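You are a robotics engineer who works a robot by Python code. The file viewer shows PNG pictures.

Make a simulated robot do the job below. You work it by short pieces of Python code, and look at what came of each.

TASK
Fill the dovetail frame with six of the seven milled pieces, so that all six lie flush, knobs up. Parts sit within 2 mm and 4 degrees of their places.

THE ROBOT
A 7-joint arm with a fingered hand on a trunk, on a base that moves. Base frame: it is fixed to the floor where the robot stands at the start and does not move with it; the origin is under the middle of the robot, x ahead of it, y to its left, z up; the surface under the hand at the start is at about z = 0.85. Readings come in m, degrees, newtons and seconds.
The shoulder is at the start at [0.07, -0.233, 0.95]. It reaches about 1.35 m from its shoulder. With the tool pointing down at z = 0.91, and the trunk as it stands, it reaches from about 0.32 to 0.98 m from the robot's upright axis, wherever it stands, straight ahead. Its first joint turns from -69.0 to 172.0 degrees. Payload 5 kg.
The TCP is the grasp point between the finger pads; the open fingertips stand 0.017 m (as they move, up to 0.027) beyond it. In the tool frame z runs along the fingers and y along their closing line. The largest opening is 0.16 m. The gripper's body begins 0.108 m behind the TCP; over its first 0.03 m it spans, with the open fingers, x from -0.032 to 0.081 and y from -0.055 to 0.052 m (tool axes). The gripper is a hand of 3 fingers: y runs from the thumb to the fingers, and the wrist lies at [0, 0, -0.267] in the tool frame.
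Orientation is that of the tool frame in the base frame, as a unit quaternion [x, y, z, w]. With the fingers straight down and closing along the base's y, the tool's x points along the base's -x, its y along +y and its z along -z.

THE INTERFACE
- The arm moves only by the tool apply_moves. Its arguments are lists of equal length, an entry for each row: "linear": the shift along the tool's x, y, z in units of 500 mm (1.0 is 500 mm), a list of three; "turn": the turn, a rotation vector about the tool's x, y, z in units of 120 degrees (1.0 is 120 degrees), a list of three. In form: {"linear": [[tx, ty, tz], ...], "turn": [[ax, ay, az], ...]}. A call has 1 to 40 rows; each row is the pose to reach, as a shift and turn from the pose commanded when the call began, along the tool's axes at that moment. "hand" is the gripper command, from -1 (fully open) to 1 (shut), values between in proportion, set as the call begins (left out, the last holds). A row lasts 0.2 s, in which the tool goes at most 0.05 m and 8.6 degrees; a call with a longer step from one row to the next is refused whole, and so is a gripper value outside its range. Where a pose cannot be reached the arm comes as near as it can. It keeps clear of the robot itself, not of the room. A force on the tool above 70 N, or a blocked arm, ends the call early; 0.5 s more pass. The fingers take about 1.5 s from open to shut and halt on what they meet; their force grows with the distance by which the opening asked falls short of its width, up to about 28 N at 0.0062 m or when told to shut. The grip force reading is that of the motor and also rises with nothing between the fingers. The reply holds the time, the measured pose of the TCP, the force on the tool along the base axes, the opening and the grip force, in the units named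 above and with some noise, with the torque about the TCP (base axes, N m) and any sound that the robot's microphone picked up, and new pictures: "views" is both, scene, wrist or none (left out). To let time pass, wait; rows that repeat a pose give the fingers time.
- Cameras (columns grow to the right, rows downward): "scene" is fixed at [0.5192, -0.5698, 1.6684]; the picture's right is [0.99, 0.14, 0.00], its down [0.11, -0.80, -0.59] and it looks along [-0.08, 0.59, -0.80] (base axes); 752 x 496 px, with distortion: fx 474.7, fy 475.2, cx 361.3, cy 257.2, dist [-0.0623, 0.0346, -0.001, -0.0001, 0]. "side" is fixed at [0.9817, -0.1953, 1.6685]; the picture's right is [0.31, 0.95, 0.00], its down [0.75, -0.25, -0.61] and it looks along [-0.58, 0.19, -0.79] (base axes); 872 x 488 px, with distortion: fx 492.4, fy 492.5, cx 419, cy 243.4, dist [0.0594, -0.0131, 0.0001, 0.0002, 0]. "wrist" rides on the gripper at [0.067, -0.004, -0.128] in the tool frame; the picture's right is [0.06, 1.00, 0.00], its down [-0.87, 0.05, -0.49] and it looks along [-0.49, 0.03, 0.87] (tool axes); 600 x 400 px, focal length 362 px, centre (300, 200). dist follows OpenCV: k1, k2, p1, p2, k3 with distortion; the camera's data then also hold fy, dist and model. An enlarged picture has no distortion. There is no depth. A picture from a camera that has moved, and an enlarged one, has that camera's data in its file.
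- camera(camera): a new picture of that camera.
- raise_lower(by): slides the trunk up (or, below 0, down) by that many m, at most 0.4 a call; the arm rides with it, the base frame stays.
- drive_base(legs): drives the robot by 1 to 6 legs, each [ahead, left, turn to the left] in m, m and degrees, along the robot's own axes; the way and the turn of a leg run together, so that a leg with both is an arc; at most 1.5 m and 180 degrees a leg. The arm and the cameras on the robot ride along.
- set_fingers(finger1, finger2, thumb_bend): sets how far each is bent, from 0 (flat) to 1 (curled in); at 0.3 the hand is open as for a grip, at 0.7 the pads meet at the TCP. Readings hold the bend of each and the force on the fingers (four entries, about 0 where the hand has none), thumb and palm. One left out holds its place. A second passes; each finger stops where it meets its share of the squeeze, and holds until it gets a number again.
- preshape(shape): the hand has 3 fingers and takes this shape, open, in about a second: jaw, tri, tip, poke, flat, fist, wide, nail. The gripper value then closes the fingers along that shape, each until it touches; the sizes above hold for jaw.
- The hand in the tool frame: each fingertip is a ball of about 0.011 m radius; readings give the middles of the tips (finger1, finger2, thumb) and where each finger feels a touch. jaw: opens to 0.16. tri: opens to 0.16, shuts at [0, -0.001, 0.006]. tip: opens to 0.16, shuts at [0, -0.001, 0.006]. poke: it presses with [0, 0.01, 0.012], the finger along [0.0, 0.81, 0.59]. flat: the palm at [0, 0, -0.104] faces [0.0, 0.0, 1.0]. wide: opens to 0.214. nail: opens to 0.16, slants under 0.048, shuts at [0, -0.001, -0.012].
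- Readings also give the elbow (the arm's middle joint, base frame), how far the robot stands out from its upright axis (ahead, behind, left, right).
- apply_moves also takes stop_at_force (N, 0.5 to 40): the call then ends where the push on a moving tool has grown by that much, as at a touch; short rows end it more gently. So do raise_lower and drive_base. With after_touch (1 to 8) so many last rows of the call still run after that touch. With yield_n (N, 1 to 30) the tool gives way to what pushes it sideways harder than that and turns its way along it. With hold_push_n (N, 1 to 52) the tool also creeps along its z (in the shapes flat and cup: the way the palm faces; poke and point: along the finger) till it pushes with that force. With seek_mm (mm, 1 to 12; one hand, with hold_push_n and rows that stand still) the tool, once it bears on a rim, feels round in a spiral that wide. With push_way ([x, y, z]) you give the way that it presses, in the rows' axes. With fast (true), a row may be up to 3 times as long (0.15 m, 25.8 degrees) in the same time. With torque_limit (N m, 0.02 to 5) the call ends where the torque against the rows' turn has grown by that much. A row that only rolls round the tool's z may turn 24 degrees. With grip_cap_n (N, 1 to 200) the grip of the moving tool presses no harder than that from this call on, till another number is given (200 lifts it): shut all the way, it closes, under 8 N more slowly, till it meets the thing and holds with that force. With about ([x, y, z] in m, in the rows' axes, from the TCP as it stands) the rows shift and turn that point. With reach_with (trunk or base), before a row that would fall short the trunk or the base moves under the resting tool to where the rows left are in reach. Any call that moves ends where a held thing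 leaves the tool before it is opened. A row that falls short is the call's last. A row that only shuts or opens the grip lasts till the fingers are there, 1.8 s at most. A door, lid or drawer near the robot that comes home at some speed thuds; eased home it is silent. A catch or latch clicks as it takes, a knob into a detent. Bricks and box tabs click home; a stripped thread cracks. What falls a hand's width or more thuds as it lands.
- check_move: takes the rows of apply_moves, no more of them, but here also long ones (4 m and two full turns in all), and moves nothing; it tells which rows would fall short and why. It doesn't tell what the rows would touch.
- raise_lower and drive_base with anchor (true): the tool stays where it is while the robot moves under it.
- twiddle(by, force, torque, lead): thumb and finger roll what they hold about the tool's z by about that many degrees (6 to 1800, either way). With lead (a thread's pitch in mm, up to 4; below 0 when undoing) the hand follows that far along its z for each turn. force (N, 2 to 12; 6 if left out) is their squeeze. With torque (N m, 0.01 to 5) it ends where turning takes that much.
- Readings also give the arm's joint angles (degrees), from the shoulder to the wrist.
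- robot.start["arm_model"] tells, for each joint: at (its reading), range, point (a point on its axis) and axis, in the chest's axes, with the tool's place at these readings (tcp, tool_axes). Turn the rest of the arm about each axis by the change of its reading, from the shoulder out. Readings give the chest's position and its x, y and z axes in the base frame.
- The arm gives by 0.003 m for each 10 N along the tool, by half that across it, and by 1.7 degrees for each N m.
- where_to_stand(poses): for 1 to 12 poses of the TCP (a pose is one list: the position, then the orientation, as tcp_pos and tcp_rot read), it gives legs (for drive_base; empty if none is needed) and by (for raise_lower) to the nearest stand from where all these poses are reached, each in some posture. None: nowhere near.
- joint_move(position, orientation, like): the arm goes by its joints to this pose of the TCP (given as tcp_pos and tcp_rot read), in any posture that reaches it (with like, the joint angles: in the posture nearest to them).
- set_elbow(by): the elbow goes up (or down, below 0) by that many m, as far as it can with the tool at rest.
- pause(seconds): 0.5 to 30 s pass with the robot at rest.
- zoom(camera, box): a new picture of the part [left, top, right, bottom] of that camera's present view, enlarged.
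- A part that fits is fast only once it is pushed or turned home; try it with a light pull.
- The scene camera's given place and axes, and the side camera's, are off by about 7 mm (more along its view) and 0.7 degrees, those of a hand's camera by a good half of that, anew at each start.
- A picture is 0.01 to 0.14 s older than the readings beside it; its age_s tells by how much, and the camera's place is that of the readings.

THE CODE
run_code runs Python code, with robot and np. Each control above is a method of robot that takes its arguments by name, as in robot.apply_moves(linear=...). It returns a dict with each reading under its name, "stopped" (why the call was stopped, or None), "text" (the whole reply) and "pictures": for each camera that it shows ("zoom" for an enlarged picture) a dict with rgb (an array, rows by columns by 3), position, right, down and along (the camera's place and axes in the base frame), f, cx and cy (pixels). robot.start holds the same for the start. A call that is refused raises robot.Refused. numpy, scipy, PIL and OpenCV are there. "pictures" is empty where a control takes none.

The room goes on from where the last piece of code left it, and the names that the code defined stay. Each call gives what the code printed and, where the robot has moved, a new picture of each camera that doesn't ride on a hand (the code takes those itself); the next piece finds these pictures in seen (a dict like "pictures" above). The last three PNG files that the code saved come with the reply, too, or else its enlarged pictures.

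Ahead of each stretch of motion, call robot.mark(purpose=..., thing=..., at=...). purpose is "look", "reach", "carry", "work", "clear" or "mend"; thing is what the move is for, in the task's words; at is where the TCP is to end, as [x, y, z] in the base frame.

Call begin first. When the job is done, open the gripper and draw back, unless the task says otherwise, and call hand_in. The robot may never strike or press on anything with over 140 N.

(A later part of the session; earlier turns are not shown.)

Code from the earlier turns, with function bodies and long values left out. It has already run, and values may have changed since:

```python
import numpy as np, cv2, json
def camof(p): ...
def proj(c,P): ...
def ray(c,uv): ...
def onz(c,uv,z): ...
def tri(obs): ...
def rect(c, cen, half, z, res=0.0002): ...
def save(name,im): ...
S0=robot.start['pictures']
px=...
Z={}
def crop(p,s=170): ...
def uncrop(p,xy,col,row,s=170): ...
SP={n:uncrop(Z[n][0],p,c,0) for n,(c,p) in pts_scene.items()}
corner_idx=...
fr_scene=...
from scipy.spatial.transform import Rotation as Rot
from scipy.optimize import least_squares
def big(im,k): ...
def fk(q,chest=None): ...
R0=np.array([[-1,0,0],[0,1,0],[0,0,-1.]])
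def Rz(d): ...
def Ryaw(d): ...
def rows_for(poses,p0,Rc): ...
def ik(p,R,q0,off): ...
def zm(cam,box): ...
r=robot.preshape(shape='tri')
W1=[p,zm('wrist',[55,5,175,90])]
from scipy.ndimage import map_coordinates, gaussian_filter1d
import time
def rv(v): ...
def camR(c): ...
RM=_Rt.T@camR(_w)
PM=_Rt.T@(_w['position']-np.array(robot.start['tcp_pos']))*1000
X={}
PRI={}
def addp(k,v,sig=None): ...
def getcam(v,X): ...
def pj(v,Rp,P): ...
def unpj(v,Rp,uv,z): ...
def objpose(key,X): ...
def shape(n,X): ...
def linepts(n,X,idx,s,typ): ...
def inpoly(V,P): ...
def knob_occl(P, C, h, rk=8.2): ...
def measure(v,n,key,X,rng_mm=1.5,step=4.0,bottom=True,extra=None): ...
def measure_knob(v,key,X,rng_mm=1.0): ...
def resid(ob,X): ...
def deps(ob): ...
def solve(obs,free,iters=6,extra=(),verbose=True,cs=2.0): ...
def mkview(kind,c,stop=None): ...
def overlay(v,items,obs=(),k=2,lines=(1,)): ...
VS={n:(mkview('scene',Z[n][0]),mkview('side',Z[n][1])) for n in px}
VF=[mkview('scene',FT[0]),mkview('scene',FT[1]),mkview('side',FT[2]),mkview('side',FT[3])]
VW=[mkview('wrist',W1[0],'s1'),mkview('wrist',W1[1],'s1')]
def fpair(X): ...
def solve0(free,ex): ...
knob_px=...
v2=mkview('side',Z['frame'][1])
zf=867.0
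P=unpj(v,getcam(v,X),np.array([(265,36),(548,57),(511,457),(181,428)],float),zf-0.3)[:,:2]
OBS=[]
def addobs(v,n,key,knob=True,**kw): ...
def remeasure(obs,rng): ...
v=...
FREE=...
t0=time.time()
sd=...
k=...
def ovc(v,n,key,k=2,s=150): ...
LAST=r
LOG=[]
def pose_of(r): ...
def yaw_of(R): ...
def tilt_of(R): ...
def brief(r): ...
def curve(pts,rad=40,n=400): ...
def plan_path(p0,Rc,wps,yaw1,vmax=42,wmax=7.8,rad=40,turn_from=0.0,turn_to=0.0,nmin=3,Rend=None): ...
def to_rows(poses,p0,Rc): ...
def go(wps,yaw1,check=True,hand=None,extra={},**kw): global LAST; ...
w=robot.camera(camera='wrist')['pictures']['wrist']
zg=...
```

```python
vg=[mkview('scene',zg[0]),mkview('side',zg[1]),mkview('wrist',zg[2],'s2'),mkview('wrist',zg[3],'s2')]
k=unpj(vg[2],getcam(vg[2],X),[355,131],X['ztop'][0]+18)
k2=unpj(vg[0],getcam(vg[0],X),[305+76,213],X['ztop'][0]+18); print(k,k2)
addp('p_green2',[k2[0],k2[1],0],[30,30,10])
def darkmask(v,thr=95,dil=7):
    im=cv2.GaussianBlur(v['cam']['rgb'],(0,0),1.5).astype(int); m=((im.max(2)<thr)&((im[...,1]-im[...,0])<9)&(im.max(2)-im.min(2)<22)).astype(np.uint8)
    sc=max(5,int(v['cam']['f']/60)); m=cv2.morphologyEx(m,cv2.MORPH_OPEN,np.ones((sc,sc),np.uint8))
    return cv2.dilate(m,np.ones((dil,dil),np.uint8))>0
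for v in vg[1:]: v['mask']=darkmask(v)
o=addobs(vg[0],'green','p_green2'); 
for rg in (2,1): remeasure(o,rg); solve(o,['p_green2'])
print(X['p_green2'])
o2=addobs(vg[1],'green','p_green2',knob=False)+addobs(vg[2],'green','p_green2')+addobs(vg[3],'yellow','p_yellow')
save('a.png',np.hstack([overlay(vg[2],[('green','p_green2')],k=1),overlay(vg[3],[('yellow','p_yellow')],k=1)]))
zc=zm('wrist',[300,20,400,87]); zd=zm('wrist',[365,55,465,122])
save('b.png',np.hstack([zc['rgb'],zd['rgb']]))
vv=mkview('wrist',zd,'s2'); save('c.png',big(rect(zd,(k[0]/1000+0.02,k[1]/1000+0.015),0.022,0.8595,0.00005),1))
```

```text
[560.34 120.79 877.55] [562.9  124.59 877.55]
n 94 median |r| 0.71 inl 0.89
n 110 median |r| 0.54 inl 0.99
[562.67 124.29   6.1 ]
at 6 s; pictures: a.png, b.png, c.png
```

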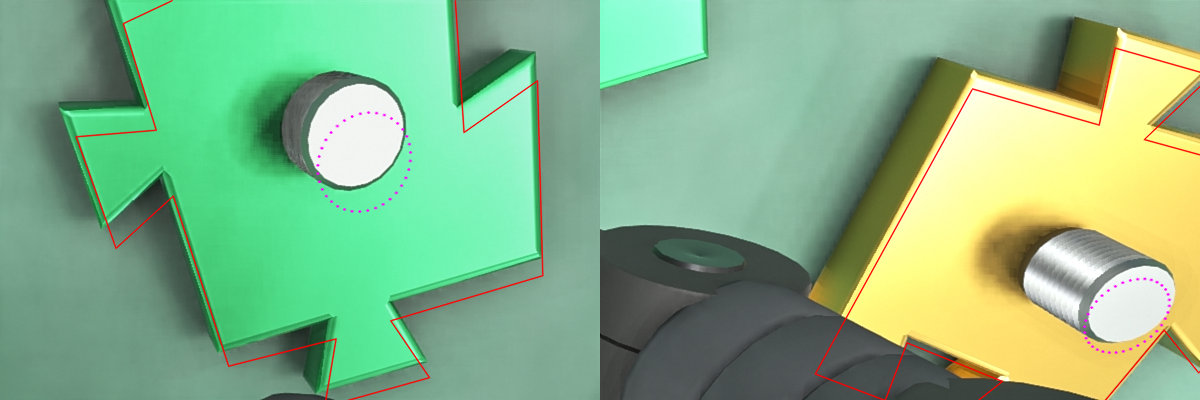

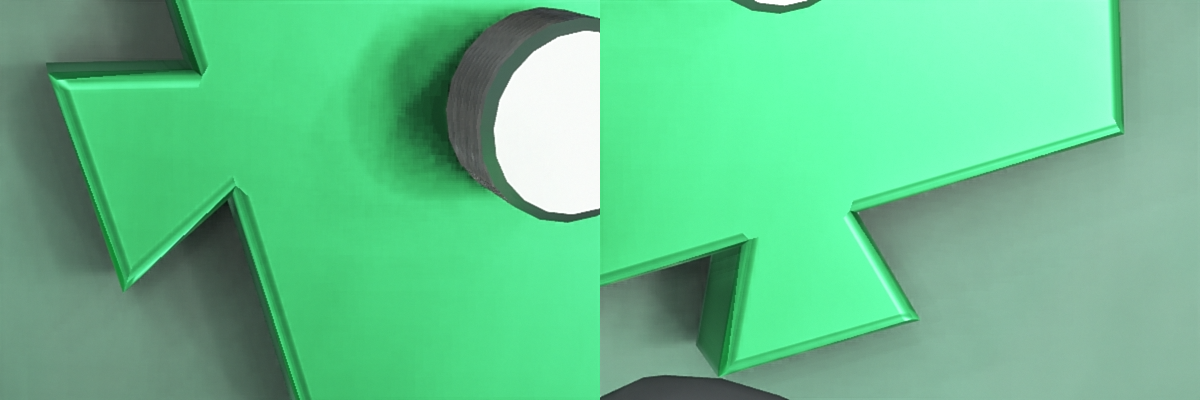

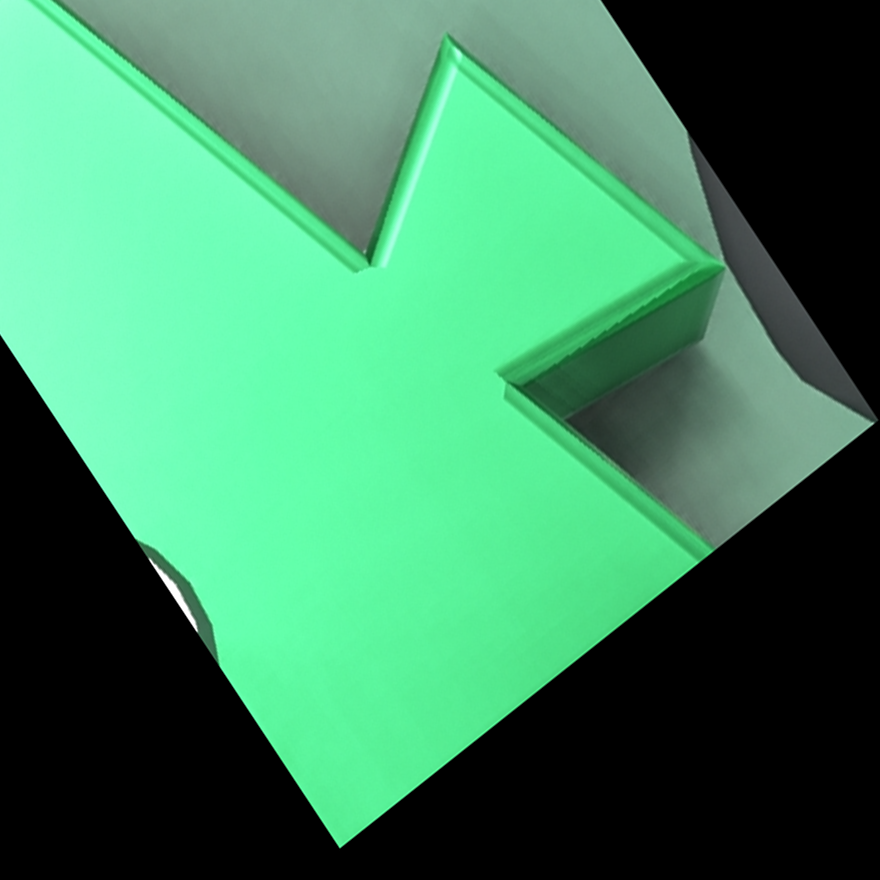

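```python
def linepts(n,X,idx,s,typ,th=None):
    V,E,L,U,N,t,c=shape(n,X)
    if th is None: th=np.where(typ==0,0,np.pi/2)
    P=V[idx]+E[idx]*s[:,None]-N[idx]*(c*(1-np.sin(th)))[:,None]
    z=np.where(typ==2,-t,-c*(1-np.cos(th)))
    return np.c_[P,z],np.c_[U[idx],np.zeros(len(idx))]
THN=np.radians(70)
def measure(v,n,key,X,rng_mm=1.5,step=4.0,bottom=True,extra=None,frac=0.33):
    Rp=getcam(v,X); Ro,po=objpose(key,X); V,E,L,U,N,t,c=shape(n,X); C=Ro.T@(Rp[1]-po)
    img=v['img']; H,Wd=img.shape[:2]; out=[]; piece=n not in('frame','outer')
    W=lambda P:pj(v,Rp,P@Ro.T+po)
    def prof(base,nr,lo,hi,sg):
        o=np.arange(lo,hi,0.25); pts=base[None]+o[:,None,None]*nr
        if len(o)<5 or pts[...,0].min()<1 or pts[...,1].min()<1 or pts[...,0].max()>Wd-2 or pts[...,1].max()>H-2: return None,None
        if v.get('mask') is not None and v['mask'][pts[...,1].astype(int),pts[...,0].astype(int)].any(): return None,None
        pr=cv2.remap(img,pts[...,0].astype(np.float32),pts[...,1].astype(np.float32),cv2.INTER_LINEAR).mean(1)
        return o,np.linalg.norm(gaussian_filter1d(pr,sg,axis=0,order=1,mode='nearest'),axis=1)*4
    for i in range(len(V)):
        m=1.8; k=max(1,int(round((L[i]-2*m)/step))); idx=np.full(10,i)
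        for j in range(k):
            s=(m+(L[i]-2*m)*(j+np.linspace(0.05,0.95,10))/k)/L[i]; sm=s.mean()
            d=C-np.r_[V[i]+E[i]*sm,0]; dn=d[:2]@N[i]; th=THN if dn>0 else np.arctan2(d[2],-dn)
            Pb,_=linepts(n,X,idx,s,np.full(10,1),np.full(10,th)); Pc,_=linepts(n,X,idx,s,np.full(10,2))
            dep=(Pb.mean(0)@Ro.T+po-Rp[1])@Rp[0][:,2]
            if dep<20: continue
            ub=W(Pb); um=ub.mean(0)
            if um.min()<0 or um[0]>Wd or um[1]>H: continue
            if piece and knob_occl(Pb,C,X['knob'][0]).any(): continue
            if extra is not None and extra(v,Rp,Pb@Ro.T+po): continue
            tg=ub[-1]-ub[0]; tg/=np.linalg.norm(tg); nr=np.array([-tg[1],tg[0]])
            s1=(W(Pb.mean(0)+np.r_[N[i],0])-um)@nr
            if s1<0: nr=-nr
            sc=v['cam']['f']/dep; uc=W(Pc); oc=(uc.mean(0)-um)@nr if dn>0 else 0
            R_=rng_mm*sc; hi=R_; sg=max(2.0,sc*0.3)
            if dn>0:
                if oc<0.9*sc: continue
                hi=min(R_,oc*0.55)
            o,g=prof(ub,nr,-R_-1,hi+1,sg)
            if o is None: continue
            pk=np.where((g[1:-1]>g[:-2])&(g[1:-1]>=g[2:])&(g[1:-1]>max(frac*g.max(),18/sg)))[0]+1
            if len(pk):
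                b=pk[-1]; out.append((i,sm,1,*(um+nr*o[b]),0.6 if dn>0 else 1.0,sc,th))
            if bottom and dn>0 and oc>1.5*sc:
                Pc2=Pc+np.r_[N[i],0]*1.0; occ=False
                for z in np.linspace(-t+1,0,5):
                    Q=Pc2+(C-Pc2)*((z-Pc2[:,2])/(C[2]-Pc2[:,2]))[:,None]; ins=inpoly(V,Q[:,:2]); occ|=(~ins if n=='frame' else ins).any()
                if piece: occ|=knob_occl(Pc,C,X['knob'][0]).any()
                if extra is not None: occ|=extra(v,Rp,Pc@Ro.T+po)
                if occ: continue
                R2=min(R_,oc*0.5); o,g=prof(uc,nr,-R2,R2,sg)
                if o is None: continue
                b=np.argmax(g)
                if 0<b<len(o)-1 and g[b]>8/sg: out.append((i,sm,2,*(uc.mean(0)+nr*o[b]),0.4,sc,np.pi/2))
    return np.array(out).reshape(-1,8)
def resid(ob,X):
    v,n,key,M=ob['v'],ob['n'],ob['key'],ob['M']
    Rp=getcam(v,X); Ro,po=objpose(key,X)
    if ob.get('knob'):
        h,rk=X['knob']; a=M[:,0]; P=np.c_[rk*np.cos(a),rk*np.sin(a),np.full(len(a),h)]; T=np.c_[-np.sin(a),np.cos(a),0*a]
    else: P,T=linepts(n,X,M[:,0].astype(int),M[:,1],M[:,2].astype(int),M[:,7])
    u=pj(v,Rp,P@Ro.T+po); tg=pj(v,Rp,(P+T*0.1)@Ro.T+po)-u; tg/=np.linalg.norm(tg,axis=1)[:,None]
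    e=(M[:,3]-u[:,0])*-tg[:,1]+(M[:,4]-u[:,1])*tg[:,0]
    return e*M[:,5]/np.sqrt(0.35**2+(0.04*M[:,6])**2)
addp('geo',[12,1.0],[0.5,0.001]); addp('fgeo',[12,1.0],[0.5,0.001])
def ptobs(v,key,Pobj,uv,sig=2.0):
    def fn(X):
        Ro,po=objpose(key,X); return (pj(v,getcam(v,X),np.array(Pobj,float)@Ro.T+po)-np.array(uv,float)).ravel()/sig
    return dict(fn=fn,deps=['c_'+v['kind'],key,'ztop']+([v['stop']] if v['stop'] else []))
Vg=X['V_green'].reshape(-1,2); Vy=X['V_yellow'].reshape(-1,2)
ex=[ptobs(vg[2],'p_green2',[[0,0,18.2],[*Vg[0],-.5],[*Vg[5],-.5]],[[355,131],[540,257],[221,349]],0.7),ptobs(vg[3],'p_yellow',[[0,0,18.2],[*Vy[11],-.5]],[[531,302],[374,72]],0.7)]
FREE+=['s2','p_green2']
old=[o for o in OBS if not any(o is q for q in o2)]
remeasure(old,1.2); solve(old,FREE,extra=ex); print([e['fn'](X) for e in ex])
for rg in (1.2,0.9):
    remeasure(OBS,rg); sd=solve(OBS,FREE)
def show(keys,sd=None):
    for k in keys: print(k,X[k],sd.get(k) if sd else '')
show(['c_scene','c_side','c_wrist','s1','s2','ztop','geo','knob','fgeo','p_frame','p_green2']+['p_'+n for n in px],sd)
save('a.png',np.hstack([overlay(vg[2],[('green','p_green2')],OBS,k=1),overlay(vg[3],[('yellow','p_yellow')],OBS,k=1)]))
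save('b.png',np.vstack([np.hstack([ovc(VS[n][i],n,'p_'+n) for n in ['red','blue','white']]) for i in (0,1)]))
def edges_report(n,ci):
    P=X['V_'+n].reshape(-1,2); print(n)
    for k in range(4):
        i,j=ci[k],ci[(k+1)%4]
        a,b=P[i],P[j]; L=np.linalg.norm(b-a); u=(b-a)/L; nn=np.array([-u[1],u[0]])
        prev=P[ci[k-1]]-a; ang=np.degrees(np.arccos(prev@u/np.linalg.norm(prev)))
        mid=np.array([((P[m%len(P)]-a)@u,(P[m%len(P)]-a)@nn) for m in range(i+1,j if j>i else j+len(P))]).reshape(-1,4,2)
        print('  ang %.1f L %.2f dir %.2f'%(ang,L,np.degrees(np.arctan2(u[1],u[0]))),['c %.2f neck %.2f head %.2f depth %.2f'%(m[:,0].mean(),m[3,0]-m[0,0],m[2,0]-m[1,0],m[1:3,1].mean()) for m in mid])
corner_idx['frame']=[0,5,14,19]; corner_idx['outer']=[0,1,2,3]
for n in corner_idx: edges_report(n,corner_idx[n])
```

```text
n 2202 median |r| 0.47 inl 0.94
[array([ 1.01,  4.13, -0.34, -3.28, -0.55, -1.27]), array([ 1.13,  0.84, -0.85, -0.95])]
n 2370 median |r| 0.47 inl 0.95
n 2375 median |r| 0.48 inl 0.95
c_scene [-0.19 -3.82 -0.4  -0.28  0.14  0.52] [1.14 1.82 2.58 0.02 0.07 0.09]
c_side [-0.34 -0.93  1.92  0.38 -0.03 -0.07] [1.23 1.89 2.54 0.02 0.07 0.09]
c_wrist [ 3.39  1.93  3.12  0.14  0.02 -0.26] [0.56 1.52 2.61 0.08 0.09 0.11]
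s1 [-0.03 -0.43  0.14 -0.05  0.01 -0.09] [0.27 0.26 0.27 0.07 0.07 0.06]
s2 [-0.19  0.43 -0.14  0.03  0.02  0.09] [0.26 0.26 0.27 0.07 0.07 0.06]
ztop [860.48] [3.03]
geo [11.64  1.  ] [0.05 0.  ]
knob [17.59  6.18] [0.05 0.01]
fgeo [12.13  1.  ] [0.08 0.  ]
p_frame [400.71 -58.37  -0.   867.58] [0.01 0.01 0.01 3.03]
p_green2 [562.86 123.5    6.46] [0.47 0.46 0.05]
p_black [337.53 178.86  -0.  ] [0.54 0.45 0.01]
p_yellow [550.38 235.06  -0.  ] [0.63 0.55 0.01]
p_green [626.13 108.64  -0.  ] [0.49 0.54 0.01]
p_purple [ 624.43 -133.41   -0.  ] [0.43 0.5  0.01]
p_red [ 408.31 -260.     -0.  ] [0.5  0.41 0.01]
p_blue [ 517.24 -292.58   -0.  ] [0.57 0.48 0.01]
p_white [ 675.62 -307.14    0.  ] [0.68 0.67 0.01]
black
  ang 96.6 L 50.62 dir -29.52 []
  ang 90.6 L 52.23 dir -118.91 ['c 26.08 neck 9.53 head 18.00 depth 11.03']
  ang 95.2 L 58.22 dir 156.32 ['c 25.59 neck 9.22 head 16.91 depth 10.68']
  ang 77.5 L 58.54 dir 53.87 ['c 33.75 neck 11.22 head 20.92 depth -11.40']
yellow
  ang 83.6 L 57.41 dir 12.00 ['c 23.49 neck 9.46 head 18.14 depth 11.48']
  ang 89.4 L 51.47 dir -78.63 ['c 29.55 neck 12.75 head 19.95 depth -10.73']
  ang 98.4 L 50.75 dir -160.22 []
  ang 88.6 L 58.70 dir 108.42 ['c 26.52 neck 9.74 head 16.61 depth 11.40']
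green
  ang 93.2 L 50.15 dir -46.21 ['c 27.66 neck 10.00 head 17.58 depth 11.04']
  ang 95.1 L 52.89 dir -131.11 ['c 33.03 neck 9.72 head 17.66 depth 10.98']
  ang 89.9 L 58.33 dir 138.79 ['c 23.35 neck 9.32 head 18.02 depth 11.17']
  ang 81.8 L 57.86 dir 40.56 ['c 22.93 neck 12.26 head 20.34 depth -11.24']
purple
  ang 85.5 L 59.99 dir -53.34 []
  ang 84.1 L 58.48 dir -149.19 ['c 25.61 neck 11.90 head 20.86 depth -10.99']
  ang 86.7 L 50.72 dir 117.54 ['c 26.54 neck 9.39 head 17.85 depth 10.95']
  ang 103.6 L 50.29 dir 41.16 ['c 27.92 neck 12.37 head 20.20 depth -11.09']
red
  ang 89.8 L 49.81 dir -5.96 []
  ang 97.3 L 60.36 dir -88.69 ['c 27.17 neck 12.28 head 20.19 depth -10.92']
  ang 75.3 L 57.74 dir 166.57 ['c 34.63 neck 8.35 head 18.44 depth 10.94']
  ang 97.7 L 52.36 dir 84.26 []
blue
  ang 87.6 L 59.94 dir -10.59 ['c 33.51 neck 8.41 head 18.24 depth 10.96']
  ang 83.8 L 63.80 dir -106.83 ['c 39.84 neck 9.52 head 17.53 depth 10.98']
  ang 82.2 L 52.48 dir 155.39 ['c 21.93 neck 8.15 head 18.34 depth 11.04']
  ang 106.4 L 50.74 dir 81.77 ['c 26.61 neck 12.40 head 20.36 depth -11.18']
white
  ang 104.0 L 49.98 dir 13.30 ['c 23.84 neck 10.06 head 17.18 depth 10.74']
  ang 87.0 L 58.26 dir -79.74 ['c 32.82 neck 12.21 head 20.69 depth -10.97']
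  ang 84.1 L 59.84 dir -175.66 []
  ang 84.9 L 50.36 dir 89.26 ['c 22.68 neck 12.34 head 20.61 depth -10.64']
frame
  ang 90.2 L 114.19 dir 2.06 ['c 28.18 neck 12.84 head 22.16 depth 11.26']
  ang 89.4 L 171.03 dir -88.49 ['c 27.30 neck 13.60 head 20.38 depth 10.68', 'c 148.40 neck 13.07 head 21.71 depth 11.35']
  ang 89.6 L 113.07 dir -178.87 ['c 24.16 neck 11.15 head 22.72 depth 10.35']
  ang 90.8 L 169.18 dir 91.89 ['c 91.86 neck 12.73 head 22.54 depth 11.17']
outer
  ang 89.8 L 163.31 dir 1.64 []
  ang 90.3 L 248.69 dir -88.09 []
  ang 90.0 L 163.76 dir -178.09 []
  ang 89.9 L 249.45 dir 91.81 []
at 6 s; pictures: a.png, b.png
```

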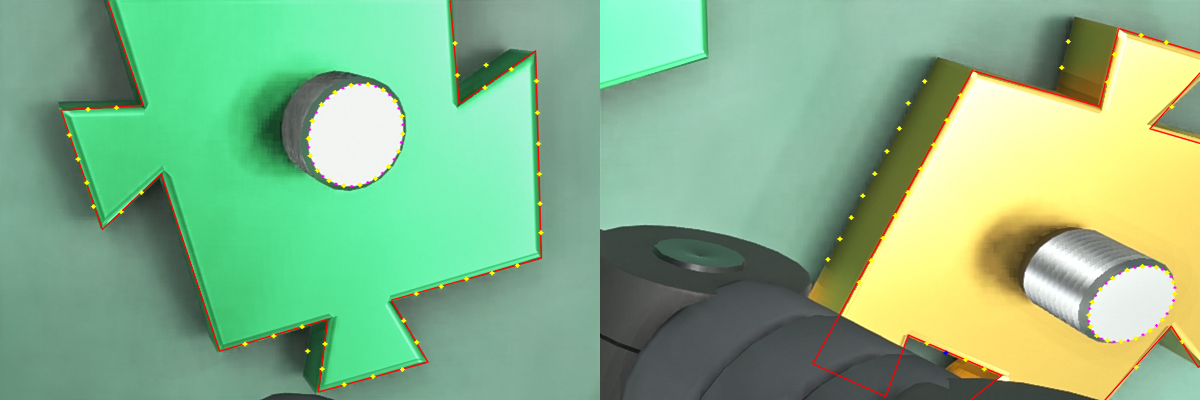

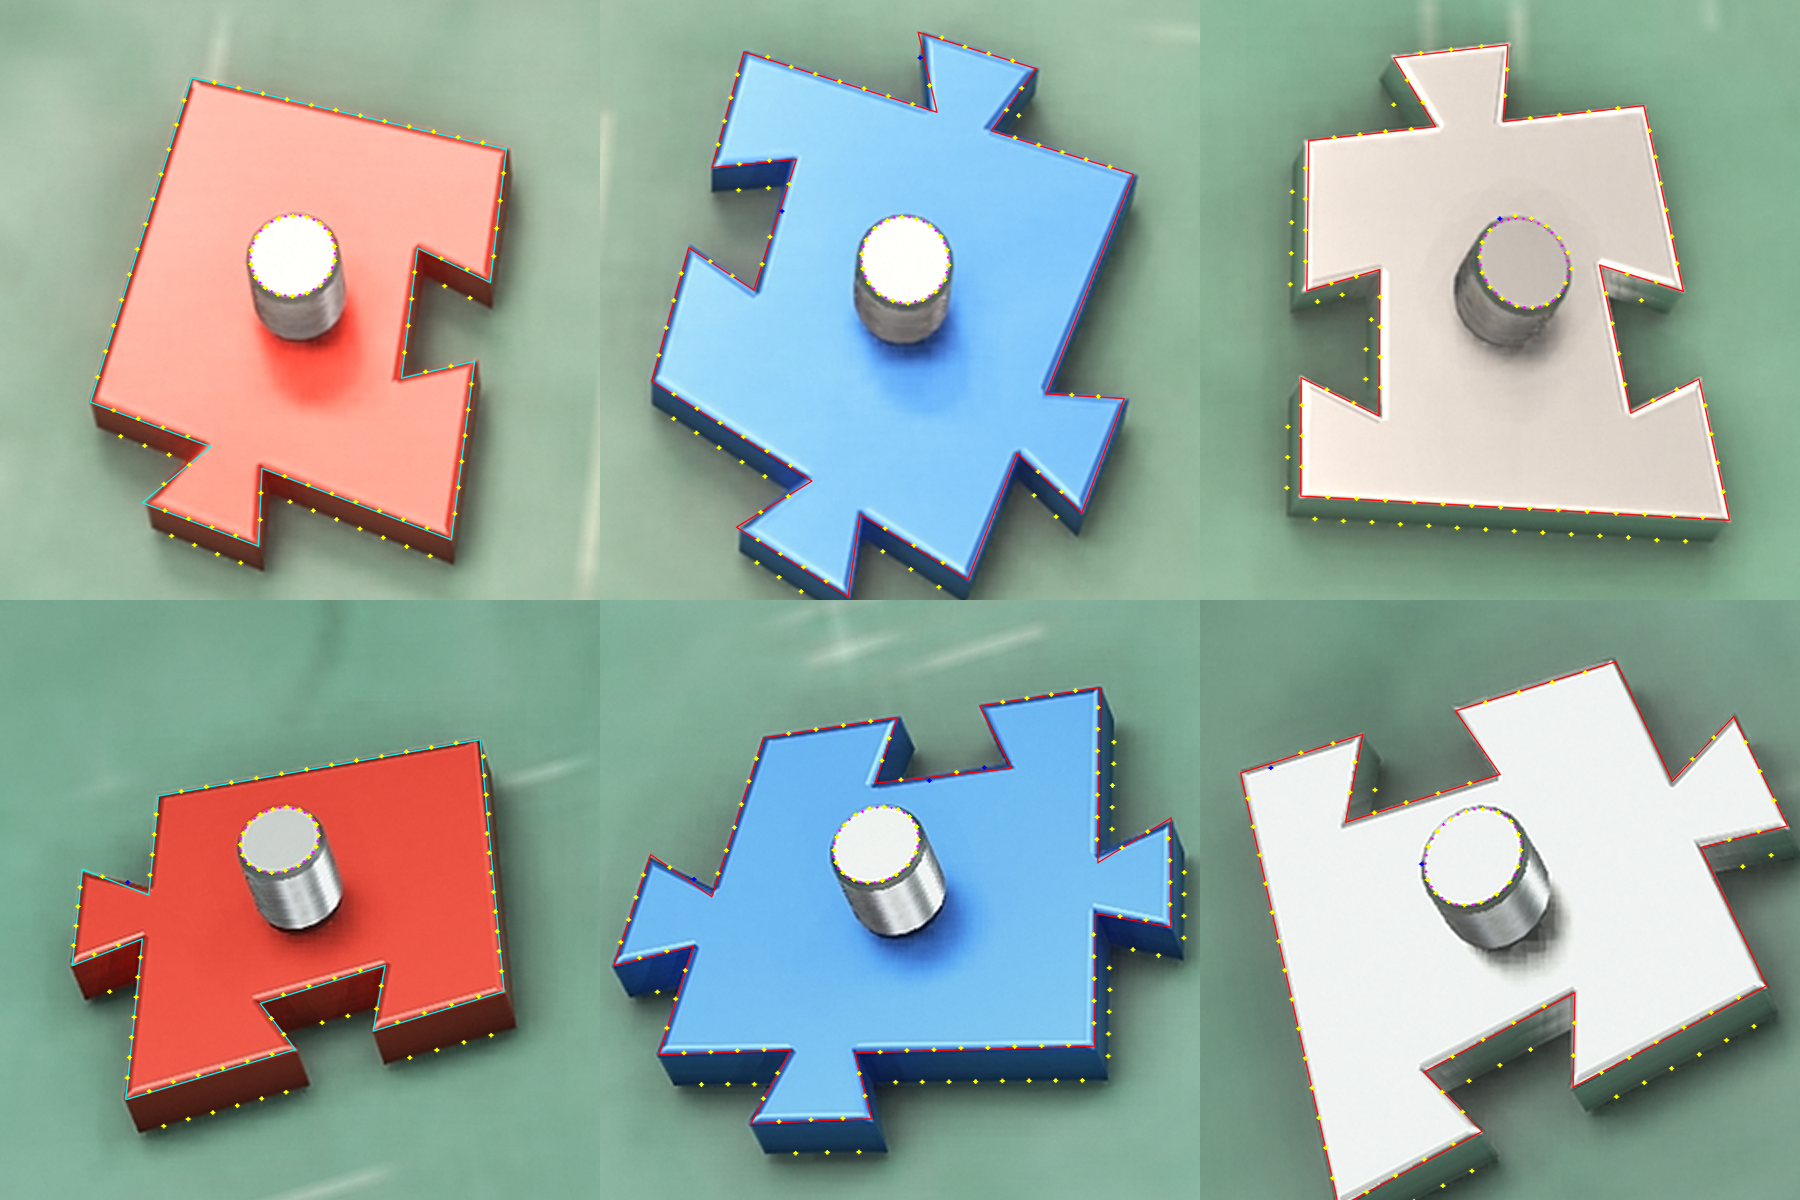

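```python
CELL={'red':(0,0),'green':(1,0),'blue':(0,1),'white':(1,1),'yellow':(0,2),'black':(1,2)}
TABS=[((1,0),(1,1),-1),((0,1),(1,1),-1),((0,1),(0,2),1),((0,2),(1,2),1),((1,1),(1,2),1),((0,3),(1,3),1),((1,2),(1,3),-1),((2,2),(2,3),-1),((1,2),(2,2),-1),((1,1),(2,1),1),((2,0),(2,1),-1),((1,0),(2,0),-1)]
def nodes(S):
    W,H=S[0]/2,S[1]/2
    return {(0,0):(-W,-H),(1,0):(S[2],-H),(2,0):(W,-H),(0,3):(-W,H),(1,3):(S[3],H),(2,3):(W,H),(0,1):(-W,S[4]),(0,2):(-W,S[5]),(2,1):(W,S[6]),(2,2):(W,S[7]),(1,1):(S[8],S[9]),(1,2):(S[10],S[11])}
def offs(P,d):
    E=np.roll(P,-1,0)-P; U=E/np.linalg.norm(E,axis=1)[:,None]; N=np.stack([-U[:,1],U[:,0]],1); Np=np.roll(N,1,0)
    return P+d*(N+Np)/(1+(N*Np).sum(1))[:,None]
_cache={}
def poly(n,S):
    key=(n,S.tobytes())
    if key in _cache: return _cache[key]
    Nd={k:np.array(v) for k,v in nodes(S).items()}; nk,hd,dp,gp,gf=S[24:29]
    if n=='frame': ring=[(0,3),(1,3),(2,3),(2,2),(2,1),(2,0),(1,0),(0,0),(0,1),(0,2)]
    else: i,j=CELL[n]; ring=[(i,j),(i,j+1),(i+1,j+1),(i+1,j)]
    P=[]
    for a,b in zip(ring,ring[1:]+ring[:1]):
        if n!='frame' or (a[0]!=1 and a[1] in(0,3)): P.append(Nd[a])
        for k,(ta,tb,sg) in enumerate(TABS):
            if {ta,tb}=={a,b}:
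                u=Nd[tb]-Nd[ta]; u=u/np.linalg.norm(u); nn=np.array([-u[1],u[0]])*sg; c=Nd[ta]+u*S[12+k]
                q=[c-u*nk/2,c-u*hd/2+nn*dp,c+u*hd/2+nn*dp,c+u*nk/2]; P+=q if ta==a else q[::-1]
    if len(_cache)>3000: _cache.clear()
    _cache[key]=offs(np.array(P),gf if n=='frame' else -gp); return _cache[key]
S=np.array([112,168,-2,3.5,-33,32,-30,31,5.5,-25.5,-4,26, 23.5,27.7,40.5,22.5,24.4,27.5,34.5,26.6,33.3,28.2,20.5,35.5, 11,19,11,0.5,0.5])
# match to the free outlines
START={'red':0,'green':15,'blue':5,'white':0,'yellow':10,'black':11,'frame':0}
def rigid(A,B):
    a,b=A.mean(0),B.mean(0); M=(B-b).T@(A-a); th=np.arctan2(M[1,0]-M[0,1],M[0,0]+M[1,1]); R=np.array([[np.cos(th),-np.sin(th)],[np.sin(th),np.cos(th)]])
    return R,b-R@a,np.degrees(th)
VF0={n:np.roll(X['V_'+n].reshape(-1,2),-START[n],0) for n in START}
def fS(S):
    o=[]
    for n in START:
        A=poly(n,S);R,t,_=rigid(A,VF0[n]); o.append((A@R.T+t-VF0[n]).ravel())
    return np.concatenate(o)
s=least_squares(fS,S,loss='soft_l1',f_scale=0.3); S=s.x; print(S,'rms',np.sqrt(np.mean(s.fun**2)),np.abs(s.fun).max())
addp('S',S,2.0)
for n in CELL:
    R,t,th=rigid(poly(n,S),VF0[n]); addp('k_'+n,-R.T@t,2.0)
    for key in ['p_'+n]+(['p_green2'] if n=='green' else []): addp(key,X[key]+[0,0,th],[30,30,10])
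    print(n,'knob in frame',X['k_'+n],'yaw',th)
R,t,th=rigid(poly('frame',S),VF0['frame']); addp('p_frame',X['p_frame']+[t[0],t[1],th,0],[10,10,5,10])
addp('O',[163.5,249,0,0],[3,3,1,1])
def shape(n,X):
    if n=='purple': V=X['V_'+n].reshape(-1,2)
    elif n=='outer': o=X['O']; V=np.array([[-1,1],[1,1],[1,-1],[-1,-1]])*o[:2]/2+o[2:]
    elif n=='frame': V=poly(n,X['S'])
    else: V=poly(n,X['S'])-X['k_'+n]
    E=np.roll(V,-1,0)-V; L=np.linalg.norm(E,axis=1); U=E/L[:,None]
    N=np.stack([-U[:,1],U[:,0]],1)*(-1 if n=='frame' else 1)
    t,c=X['fgeo'] if n in('frame','outer') else X['geo']
    return V,E,L,U,N,t,c
def deps(ob):
    v=ob['v']; d=['c_'+v['kind'],ob['key']]; n=ob['n']
    if v['kind']=='wrist': d.append(v['stop'])
    if len(X[ob['key']])==3: d.append('ztop')
    if ob.get('knob'): return d+['knob']
    return d+{'purple':['V_purple','geo'],'outer':['O','fgeo'],'frame':['S','fgeo']}.get(n,['S','k_'+n,'geo'])
def overlay(v,items,obs=(),k=2,lines=(1,)):
    im=big(v['cam']['rgb'],k).copy(); Rp=getcam(v,X)
    T=lambda u:tuple(np.round(((np.clip(u,-5000,5000)+0.5)*k-0.5)*16).astype(int).tolist())
    for n,key in items:
        Ro,po=objpose(key,X); V=shape(n,X)[0]; idx=np.arange(len(V))
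        for typ in lines:
            A=pj(v,Rp,linepts(n,X,idx,0*idx+0.,0*idx+typ)[0]@Ro.T+po); B=pj(v,Rp,linepts(n,X,idx,0*idx+1.,0*idx+typ)[0]@Ro.T+po)
            for a,b in zip(A,B): cv2.line(im,T(a),T(b),(255,0,0) if n!='red' else (0,255,255),1,cv2.LINE_AA,4)
        if n not in('frame','outer'):
            a=np.radians(np.arange(0,360,10)); h,rk=X['knob']
            for u in pj(v,Rp,np.c_[rk*np.cos(a),rk*np.sin(a),0*a+h]@Ro.T+po): cv2.circle(im,T(u),12,(255,0,255),-1,cv2.LINE_AA,4)
    for ob in obs:
        if ob['v'] is v and len(ob['M']):
            for m,e in zip(ob['M'],resid(ob,X)): cv2.circle(im,T(m[3:5]),28,(255,255,0) if abs(e)<3 else (0,0,255),-1,cv2.LINE_AA,4)
    return im
FREE=['c_scene','c_side','c_wrist','s1','s2','ztop','geo','knob','fgeo','p_frame','S','O','V_purple','p_green2']+['k_'+n for n in CELL]+['p_'+n for n in px]
for rg in (1.0,0.8):
    remeasure(OBS,rg); sd=solve(OBS,FREE)
show([k for k in FREE if k!='V_purple'],sd)
im=np.full((1000,760,3),255,np.uint8); col={'red':(220,40,40),'green':(20,170,60),'blue':(40,100,220),'white':(190,190,190),'yellow':(230,180,30),'black':(40,40,40)}
T=lambda P:np.round((P*[1,-1]*5+[380,500])*16).astype(np.int32)
cv2.polylines(im,[T(poly('frame',X['S']))],True,(0,0,0),1,cv2.LINE_AA,4)
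for n in CELL: cv2.fillPoly(im,[T(poly(n,X['S']))],col[n],cv2.LINE_AA,4); cv2.circle(im,tuple(T(X['k_'+n]).tolist()),35*16,(255,255,255),2,cv2.LINE_AA,4)
save('a.png',im)
```

```text
[111.67 167.88  -3.1    4.34 -33.04  32.19 -29.98  30.98   4.94 -25.69  -3.07  24.99  23.44  27.37  40.46  22.65  24.43  27.31  34.59  26.46  33.25  28.03
  20.54  35.4   10.77  19.21  11.03   0.49   0.82] rms 0.41454553117186665 1.8212345760840023
red knob in frame [-25.05 -57.32] yaw -95.71362686325119
green knob in frame [ 31.22 -56.58] yaw -41.36384077625583
blue knob in frame [-31.4   -0.62] yaw 162.87774428781103
white knob in frame [27.    0.72] yaw -85.76869246430704
yellow knob in frame [-24.8  59.6] yaw 109.35388258773962
black knob in frame [30.69 53.62] yaw -29.31617962514981
n 2380 median |r| 0.52 inl 0.94
n 2328 median |r| 0.51 inl 0.94
c_scene [ 1.51 -4.01  1.9  -0.26  0.2   0.59] [2.84 2.03 2.93 0.02 0.15 0.2 ]
c_side [-0.11  0.66  2.67  0.39  0.03  0.  ] [2.29 2.04 2.73 0.02 0.15 0.19]
c_wrist [ 2.2   3.65  4.09  0.11  0.04 -0.17] [1.   1.65 2.66 0.09 0.13 0.22]
s1 [ 0.08 -0.08  0.04 -0.02  0.01 -0.08] [0.29 0.29 0.29 0.07 0.07 0.06]
s2 [-0.08  0.07 -0.04  0.01  0.01  0.09] [0.29 0.29 0.29 0.07 0.07 0.06]
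ztop [861.39] [3.05]
geo [11.59  1.  ] [0.05 0.  ]
knob [17.5   6.16] [0.05 0.01]
fgeo [12.02  1.  ] [0.08 0.  ]
p_frame [403.54 -58.16   1.77 868.41] [1.13 1.27 0.24 3.05]
S [111.48 167.58  -3.04   4.09 -32.88  31.93 -30.    30.85   4.93 -25.8   -2.99  24.92  23.4   27.4   40.21  22.45  24.65  27.09  34.27  26.6   33.16  28.
  20.45  35.23  10.95  18.95  10.99   0.47   0.67] [0.21 0.32 0.04 0.07 0.08 0.08 0.07 0.09 0.03 0.06 0.04 0.06 0.06 0.07 0.1  0.07 0.07 0.08 0.1  0.1  0.09 0.07 0.06 0.08 0.07 0.08 0.03 0.01 0.02]
O [163.02 248.22  -0.31   0.32] [0.32 0.48 0.03 0.04]
p_green2 [565.36 123.32 -34.99] [0.94 1.01 0.25]
k_red [-24.92 -57.21] [0.07 0.12]
k_green [ 31.17 -56.52] [0.06 0.11]
k_blue [-31.41  -0.67] [0.08 0.05]
k_white [26.98  0.76] [0.07 0.05]
k_yellow [-25.    59.34] [0.07 0.12]
k_black [30.61 53.5 ] [0.09 0.12]
p_black [340.78 178.9  -29.48] [1.15 1.39 0.25]
p_yellow [553.08 234.55 109.3 ] [1.15 1.03 0.25]
p_green [628.43 108.35 -41.52] [0.92 1.04 0.25]
p_purple [ 626.34 -132.99   -0.  ] [1.25 1.14 0.01]
p_red [ 410.66 -258.83  -95.95] [1.71 1.41 0.25]
p_blue [ 519.21 -291.5   162.64] [1.8  1.29 0.25]
p_white [ 677.11 -306.28  -85.76] [1.85 1.36 0.25]
at 6 s; pictures: a.png
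```

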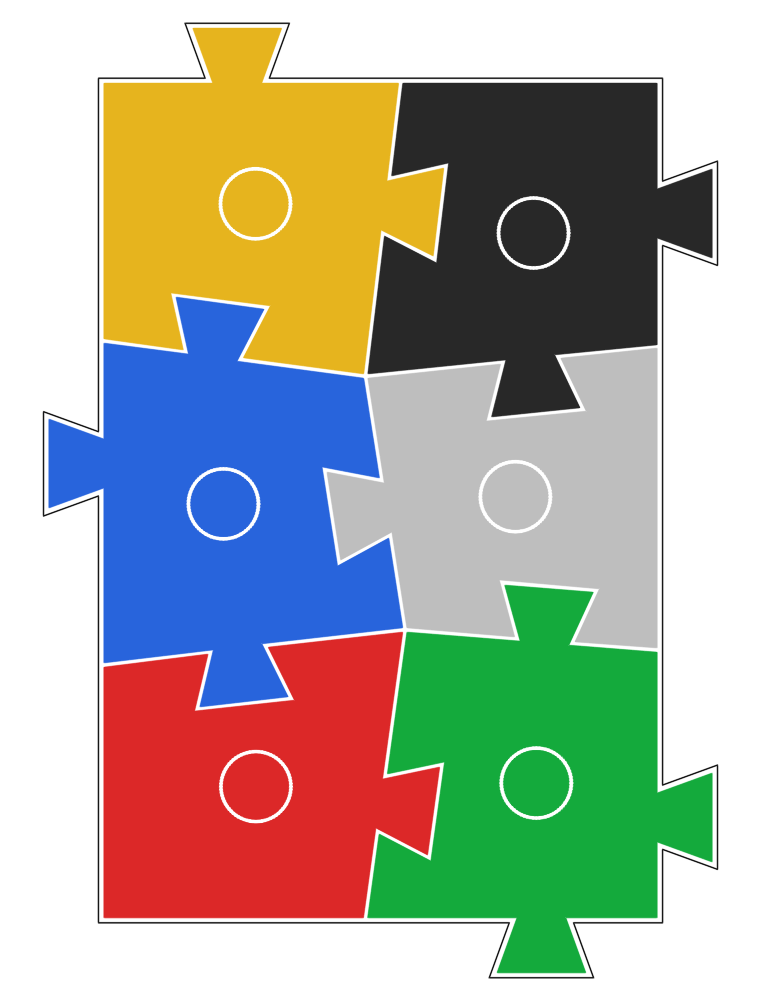

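```python
MS=[]
def mount_sample(r,c):
    p,R=pose_of(r); MS.append((R.T@camR(c),R.T@(c['position']*1000-p)))
mount_sample(robot.start,S0['wrist']); mount_sample(r,W1[0]); mount_sample(LAST,w)
np.set_printoptions(precision=3)
for a,b in MS: print(Rot.from_matrix(MS[0][0].T@a).as_rotvec(degrees=True),b)
def upd_mount():
    global RM,PM
    RM=Rot.from_matrix(np.array([a for a,b in MS])).mean().as_matrix(); PM=np.mean([b for a,b in MS],0)
upd_mount(); print(RM,PM)
np.set_printoptions(precision=2)
def toolcam(X):
    d=X['c_wrist']; return RM@rv(d[3:]),PM+RM@d[:3]
zt=zm('wrist',[190,105,430,265]); vt=mkview('wrist',zt,'s2')
def sphere_outline(v,Rp,c,rad,n=60):
    d=c-Rp[1]; D=np.linalg.norm(d); d/=D; a=np.cross(d,[0,0,1.]); a/=np.linalg.norm(a); b=np.cross(d,a)
    t=np.linspace(0,2*np.pi,n); rr=rad*np.sqrt(1-(rad/D)**2)
    return pj(v,Rp,c-d*rad*rad/D+rr*(np.cos(t)[:,None]*a+np.sin(t)[:,None]*b))
im=big(np.clip(zt['rgb']*1.5,0,255).astype(np.uint8),2)
for c in [[15,30.2,6],[-15,30.2,6],[0,-31.1,4.5]]:
    for Rp,cc in ((toolcam(X),(255,0,0)),((RM,PM),(0,0,255))):
        for u in sphere_outline(vt,Rp,np.array(c,float),11): cv2.circle(im,tuple(np.round((u+.5)*2).astype(int).tolist()),1,cc,-1)
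save('a.png',im)
```

```text
[0. 0. 0.] [  66.711   -3.8   -127.634]
[ 0.217  0.048 -0.063] [  67.026   -3.114 -127.572]
[0.14  0.01  0.236] [  65.636   -3.901 -127.934]
[[ 0.063 -0.868 -0.492]
 [ 0.998  0.055  0.031]
 [-0.    -0.493  0.87 ]] [  66.458   -3.605 -127.713]
at 6 s; pictures: a.png
```

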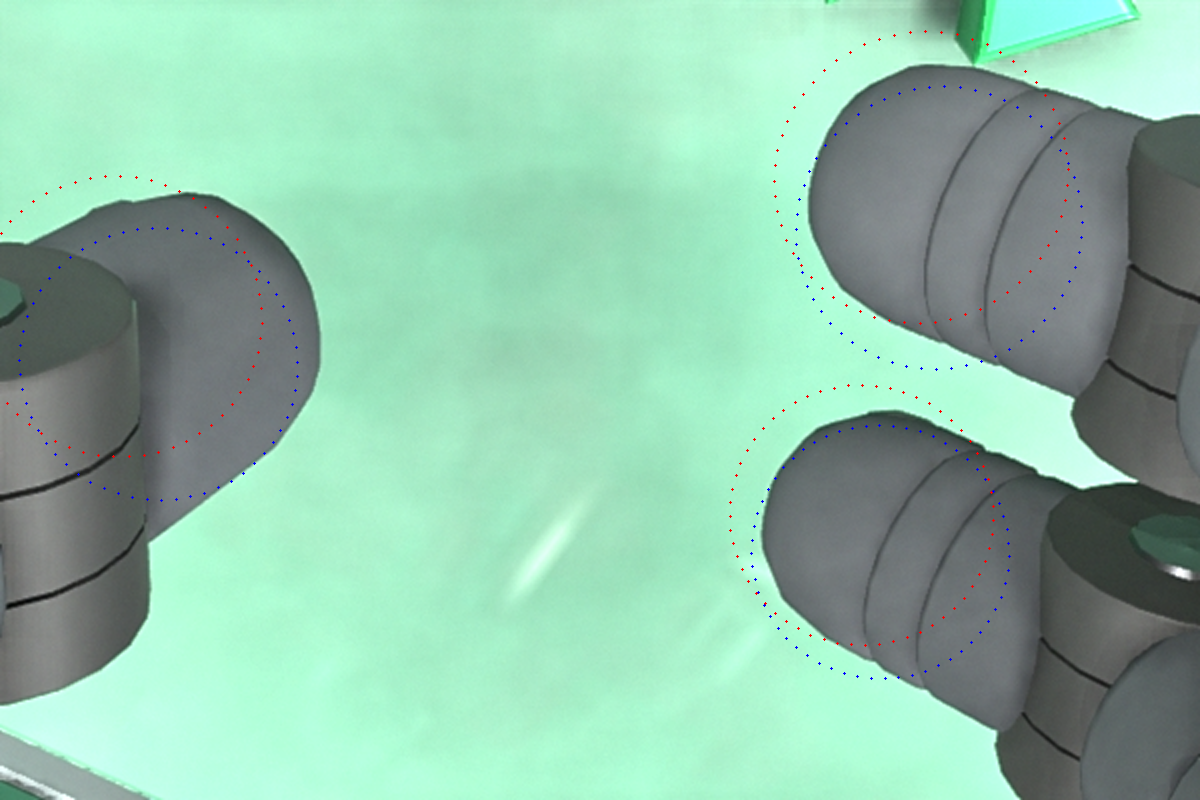

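```python
def tip_points(c,cen,a0,a1,r0,r1):
    g=cv2.GaussianBlur(c['rgb'].astype(np.float32),(0,0),0.8); gr=g[...,1]
    out=[]
    for a in np.radians(np.arange(a0,a1,6)):
        rr=np.arange(r0,r1,0.25); u=cen[0]+rr*np.cos(a); v=cen[1]+rr*np.sin(a)
        pr=map_coordinates(gr,[v,u],order=1); d=gaussian_filter1d(pr,2,order=1); b=np.argmax(d); out.append((u[b],v[b]))
    return np.array(out)
TP=[tip_points(zt,(470,98),130,275,50,85),tip_points(zt,(443,267),130,275,50,85),tip_points(zt,(88,168),-85,50,50,90)]
addp('tips2',[15,30.1,6,-15,30.1,6,0,-31.2,4.5],0.35); addp('tipr',[10.7,11.3],0.7)
def ftip(X):
    R,p=toolcam(X); o=[]
    for i,uv in enumerate(TP):
        d=np.c_[(uv[:,0]+.5-zt['cx'])/zt['f'],(uv[:,1]+.5-zt['cy'])/zt['f'],np.ones(len(uv))]@R.T; d/=np.linalg.norm(d,axis=1)[:,None]
        o.append((np.linalg.norm(np.cross(X['tips2'][3*i:3*i+3]-p,d),axis=1)-X['tipr'][i//2])/0.3)
    return np.concatenate(o)
EX=[dict(fn=ftip,deps=['c_wrist','tips2','tipr'])]
PRI['V_purple']=(X['V_purple'].copy(),np.ones(32)*20)
FREE+=['tips2','tipr']
sd=solve(OBS,FREE,extra=EX)
show(['c_scene','c_side','c_wrist','s1','s2','ztop','tips2','tipr','p_frame','p_green2'],sd); print(X['S'][:2],ftip(X)*0.3)
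```

```text
n 2328 median |r| 0.51 inl 0.94
c_scene [-2.48 -2.88 -1.73 -0.26  0.33  0.75] [2.51 0.94 1.88 0.02 0.13 0.17]
c_side [-5.21 -0.86  0.89  0.38  0.16  0.17] [1.71 1.03 1.58 0.02 0.13 0.17]
c_wrist [-0.14  2.06  1.33 -0.01 -0.11 -0.01] [0.39 0.31 1.05 0.08 0.12 0.19]
s1 [ 0.48 -0.3   0.03 -0.04 -0.05 -0.09] [0.26 0.25 0.29 0.06 0.07 0.06]
s2 [-0.48  0.31 -0.03  0.    0.06  0.09] [0.26 0.25 0.29 0.06 0.07 0.06]
ztop [862.9] [1.14]
tips2 [ 15.11  29.93   6.08 -15.23  29.94   5.91  -0.16 -30.59   4.53] [0.25 0.25 0.34 0.27 0.25 0.33 0.27 0.31 0.33]
tipr [10.33 12.08] [0.14 0.22]
p_frame [401.86 -60.83   1.56 869.93] [0.84 0.99 0.21 1.14]
p_green2 [564.47 120.23 -35.2 ] [0.47 0.47 0.22]
[111.58 167.73] [-0.08  0.03  0.04 -0.06 -0.08 -0.02  0.09  0.08  0.03 -0.01 -0.06 -0.11 -0.09 -0.03  0.02  0.06  0.1   0.16  0.14  0.03 -0.    0.1   0.01 -0.12 -0.25 -0.06
 -0.07 -0.    0.11  0.01 -0.06 -0.03  0.09  0.13  0.04 -0.   -0.03  0.03  0.01  0.   -0.04  0.01  0.06  0.12 -0.04 -0.19 -0.2  -0.05  0.02  0.09 -0.21 -0.08
  0.04 -0.08 -0.06 -0.05 -0.05  0.07  0.04  0.13  0.09  0.09  0.03  0.01  0.06  0.06  0.15  0.11  0.15 -0.06 -0.15 -0.15 -0.  ]
at 6 s; pictures: none, as the robot has not moved
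```

```python
KOFF=np.array([0,3.0,0])
def tcp_for_knob(xy,yaw,z):
    return np.r_[xy[:2],z]-Ryaw(yaw)@KOFF
tg=tcp_for_knob(X['p_green2'],40,906)
robot.mark(purpose='reach',thing='green piece',at=[tg[0]/1000,tg[1]/1000,0.881])
go([tg+[0,0,10],tg],40,rad=25)
NS=[2]
def wrist_views(boxes,mask=True):
    NS[0]+=1; st='s%d'%NS[0]; vs=[]
    for b in boxes:
        v=mkview('wrist',zm('wrist',b),st)
        if mask: v['mask']=darkmask(v)
        vs.append(v)
    mount_sample(LAST,vs[0]['cam'])
    return vs
w=robot.camera(camera='wrist')['pictures']['wrist']
vs=wrist_views([[180,40,420,200],[180,120,420,280]])
save('a.png',np.hstack([overlay(v,[('green','p_green2')],k=1) for v in vs])); save('w.png',w['rgb'])
```

```text
rows 4
t 7.5 p [565.1 119.8 907.2] yaw 40.35 tilt [ 0.01 -0.36] F [-0.1, 0.5, -0.7] T [0.04, 0.0, -0.02] w 0.0401 gf 0.0 stopped None
   tips [[15.1, 30.0, 5.7], [-14.5, 30.0, 6.4], [-0.7, -32.4, 4.5]] ff [0.0, 0.1, 0.0, 0.0, 0.1, 0.1] q [141.2, 2.3, -124.8, 94.1, -54.1, 48.3, 50.9]
    {"joints allow a turn about the tool's z of": [130.0, -240.0]}
at 8 s; pictures: scene, side, a.png, w.png
```

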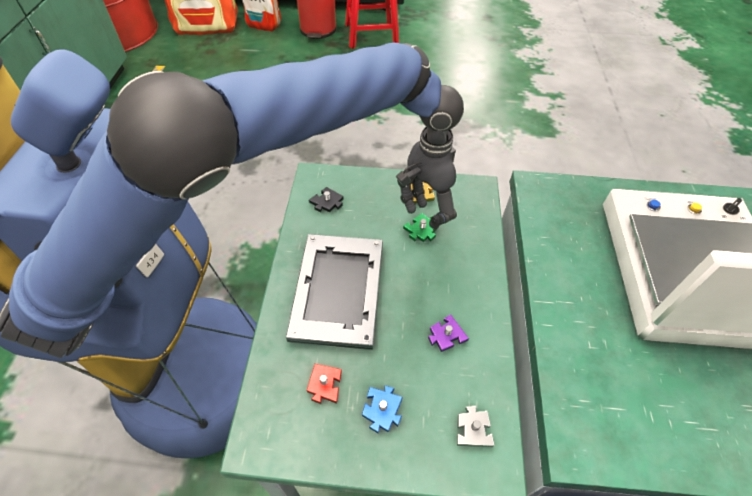

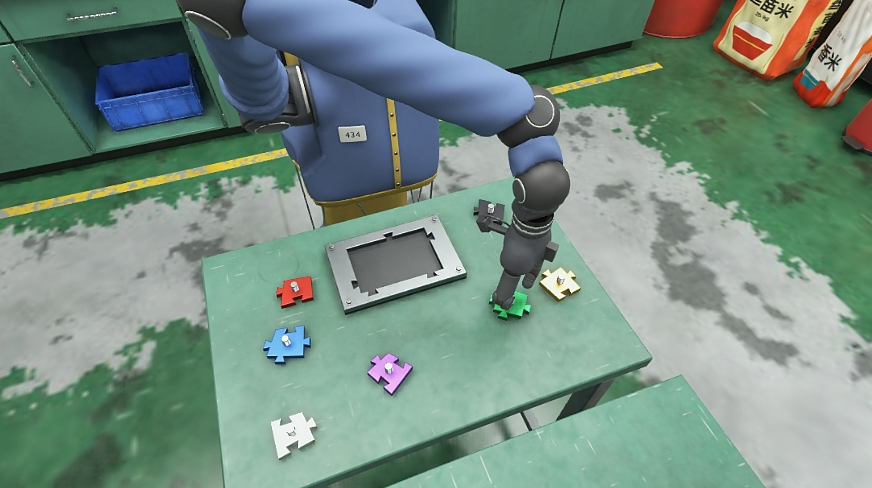

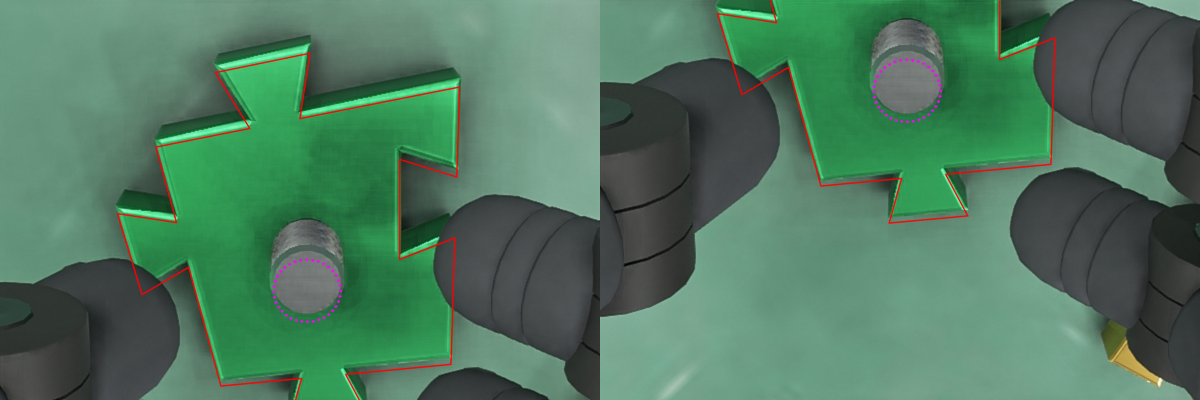

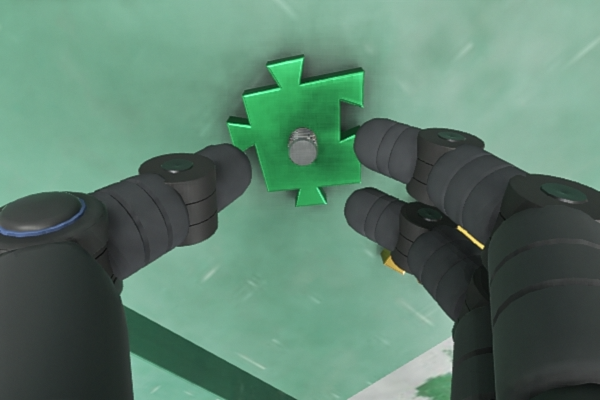

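```python
def remeasure(obs,rng,frac=0.33):
    for o in obs:
        o['M']=measure_knob(o['v'],o['key'],X,min(rng,1.0)) if o.get('knob') else measure(o['v'],o['n'],o['key'],X,rng,frac=frac,**o['kw'])
def coarse(obs,free,rngs=(3,2,1.2)):
    sv={k:PRI.pop(k) for k in free if k in PRI}
    for k in free: PRI[k]=(X[k].copy(),np.array([5,5,5,.01,.01,2.]) if k[0]=='s' else np.array([5,5,5,1,.5,.5])[:len(X[k])])
    eo=[o for o in obs if not o.get('knob')]
    for rg in rngs: remeasure(eo,rg,0.9); solve(eo,free,iters=7,verbose=False)
    remeasure(obs,0.9); solve(obs,free,iters=5); remeasure(obs,0.8)
    for k in free: PRI.pop(k)
    PRI.update(sv)
o3=addobs(vs[0],'green','p_green2')+addobs(vs[1],'green','p_green2')
coarse(o3,['s3']); print(X['s3'])
FREE+=['s3']; sd=solve(OBS,FREE,extra=EX,iters=8)
show(['c_scene','c_side','c_wrist','s1','s2','s3','ztop','tipr','knob','geo','p_frame','p_green2'],sd); print(X['S'][:2])
def tcp_of(v):
    R=v['R']@RM.T; return v['cam']['position']*1000-R@PM,R
p,R=tcp_of(vs[0]); print(p,yaw_of(R),tilt_of(R))
def in_tool(v,key):
    Rc,pc=getcam(v,X); Rt,pt=toolcam(X); Ro,po=objpose(key,X)
    return Rt@Rc.T@Ro, Rt@Rc.T@(po-pc)+pt
print(in_tool(vs[0],'p_green2')[1])
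save('a.png',np.hstack([overlay(v,[('green','p_green2')],OBS,k=1) for v in vs]))
```

```text
n 142 median |r| 0.61 inl 0.99
[ 1.27  1.23 -0.35  0.    0.    0.08]
n 2470 median |r| 0.51 inl 0.93
c_scene [ 1.39 -1.42 -3.27 -0.26  0.1   0.45] [2.13 0.71 1.63 0.02 0.11 0.15]
c_side [-3.25 -0.2  -0.19  0.38 -0.06 -0.13] [1.52 0.86 1.39 0.02 0.11 0.14]
c_wrist [-0.76  2.18  1.32  0.01  0.08 -0.33] [0.35 0.3  0.99 0.07 0.11 0.16]
s1 [ 0.39 -0.41  0.14 -0.07 -0.05 -0.09] [0.26 0.25 0.29 0.06 0.06 0.05]
s2 [-1.   -0.04  0.05  0.01  0.08  0.08] [0.2  0.21 0.22 0.06 0.06 0.05]
s3 [ 0.61  0.46 -0.2   0.02 -0.    0.04] [0.21 0.23 0.23 0.06 0.06 0.05]
ztop [862.97] [1.02]
tipr [10.39 11.98] [0.14 0.22]
knob [17.49  6.17] [0.05 0.01]
geo [11.6  1. ] [0.05 0.  ]
p_frame [402.49 -62.77   1.93 869.97] [0.69 0.79 0.18 1.02]
p_green2 [563.99 119.38 -34.85] [0.39 0.42 0.19]
[111.66 167.78]
[564.77 118.67 907.75] 40.23772462241334 [ 0.04 -0.39]
[ 1.16  1.25 44.57]
at 8 s; pictures: a.png
```

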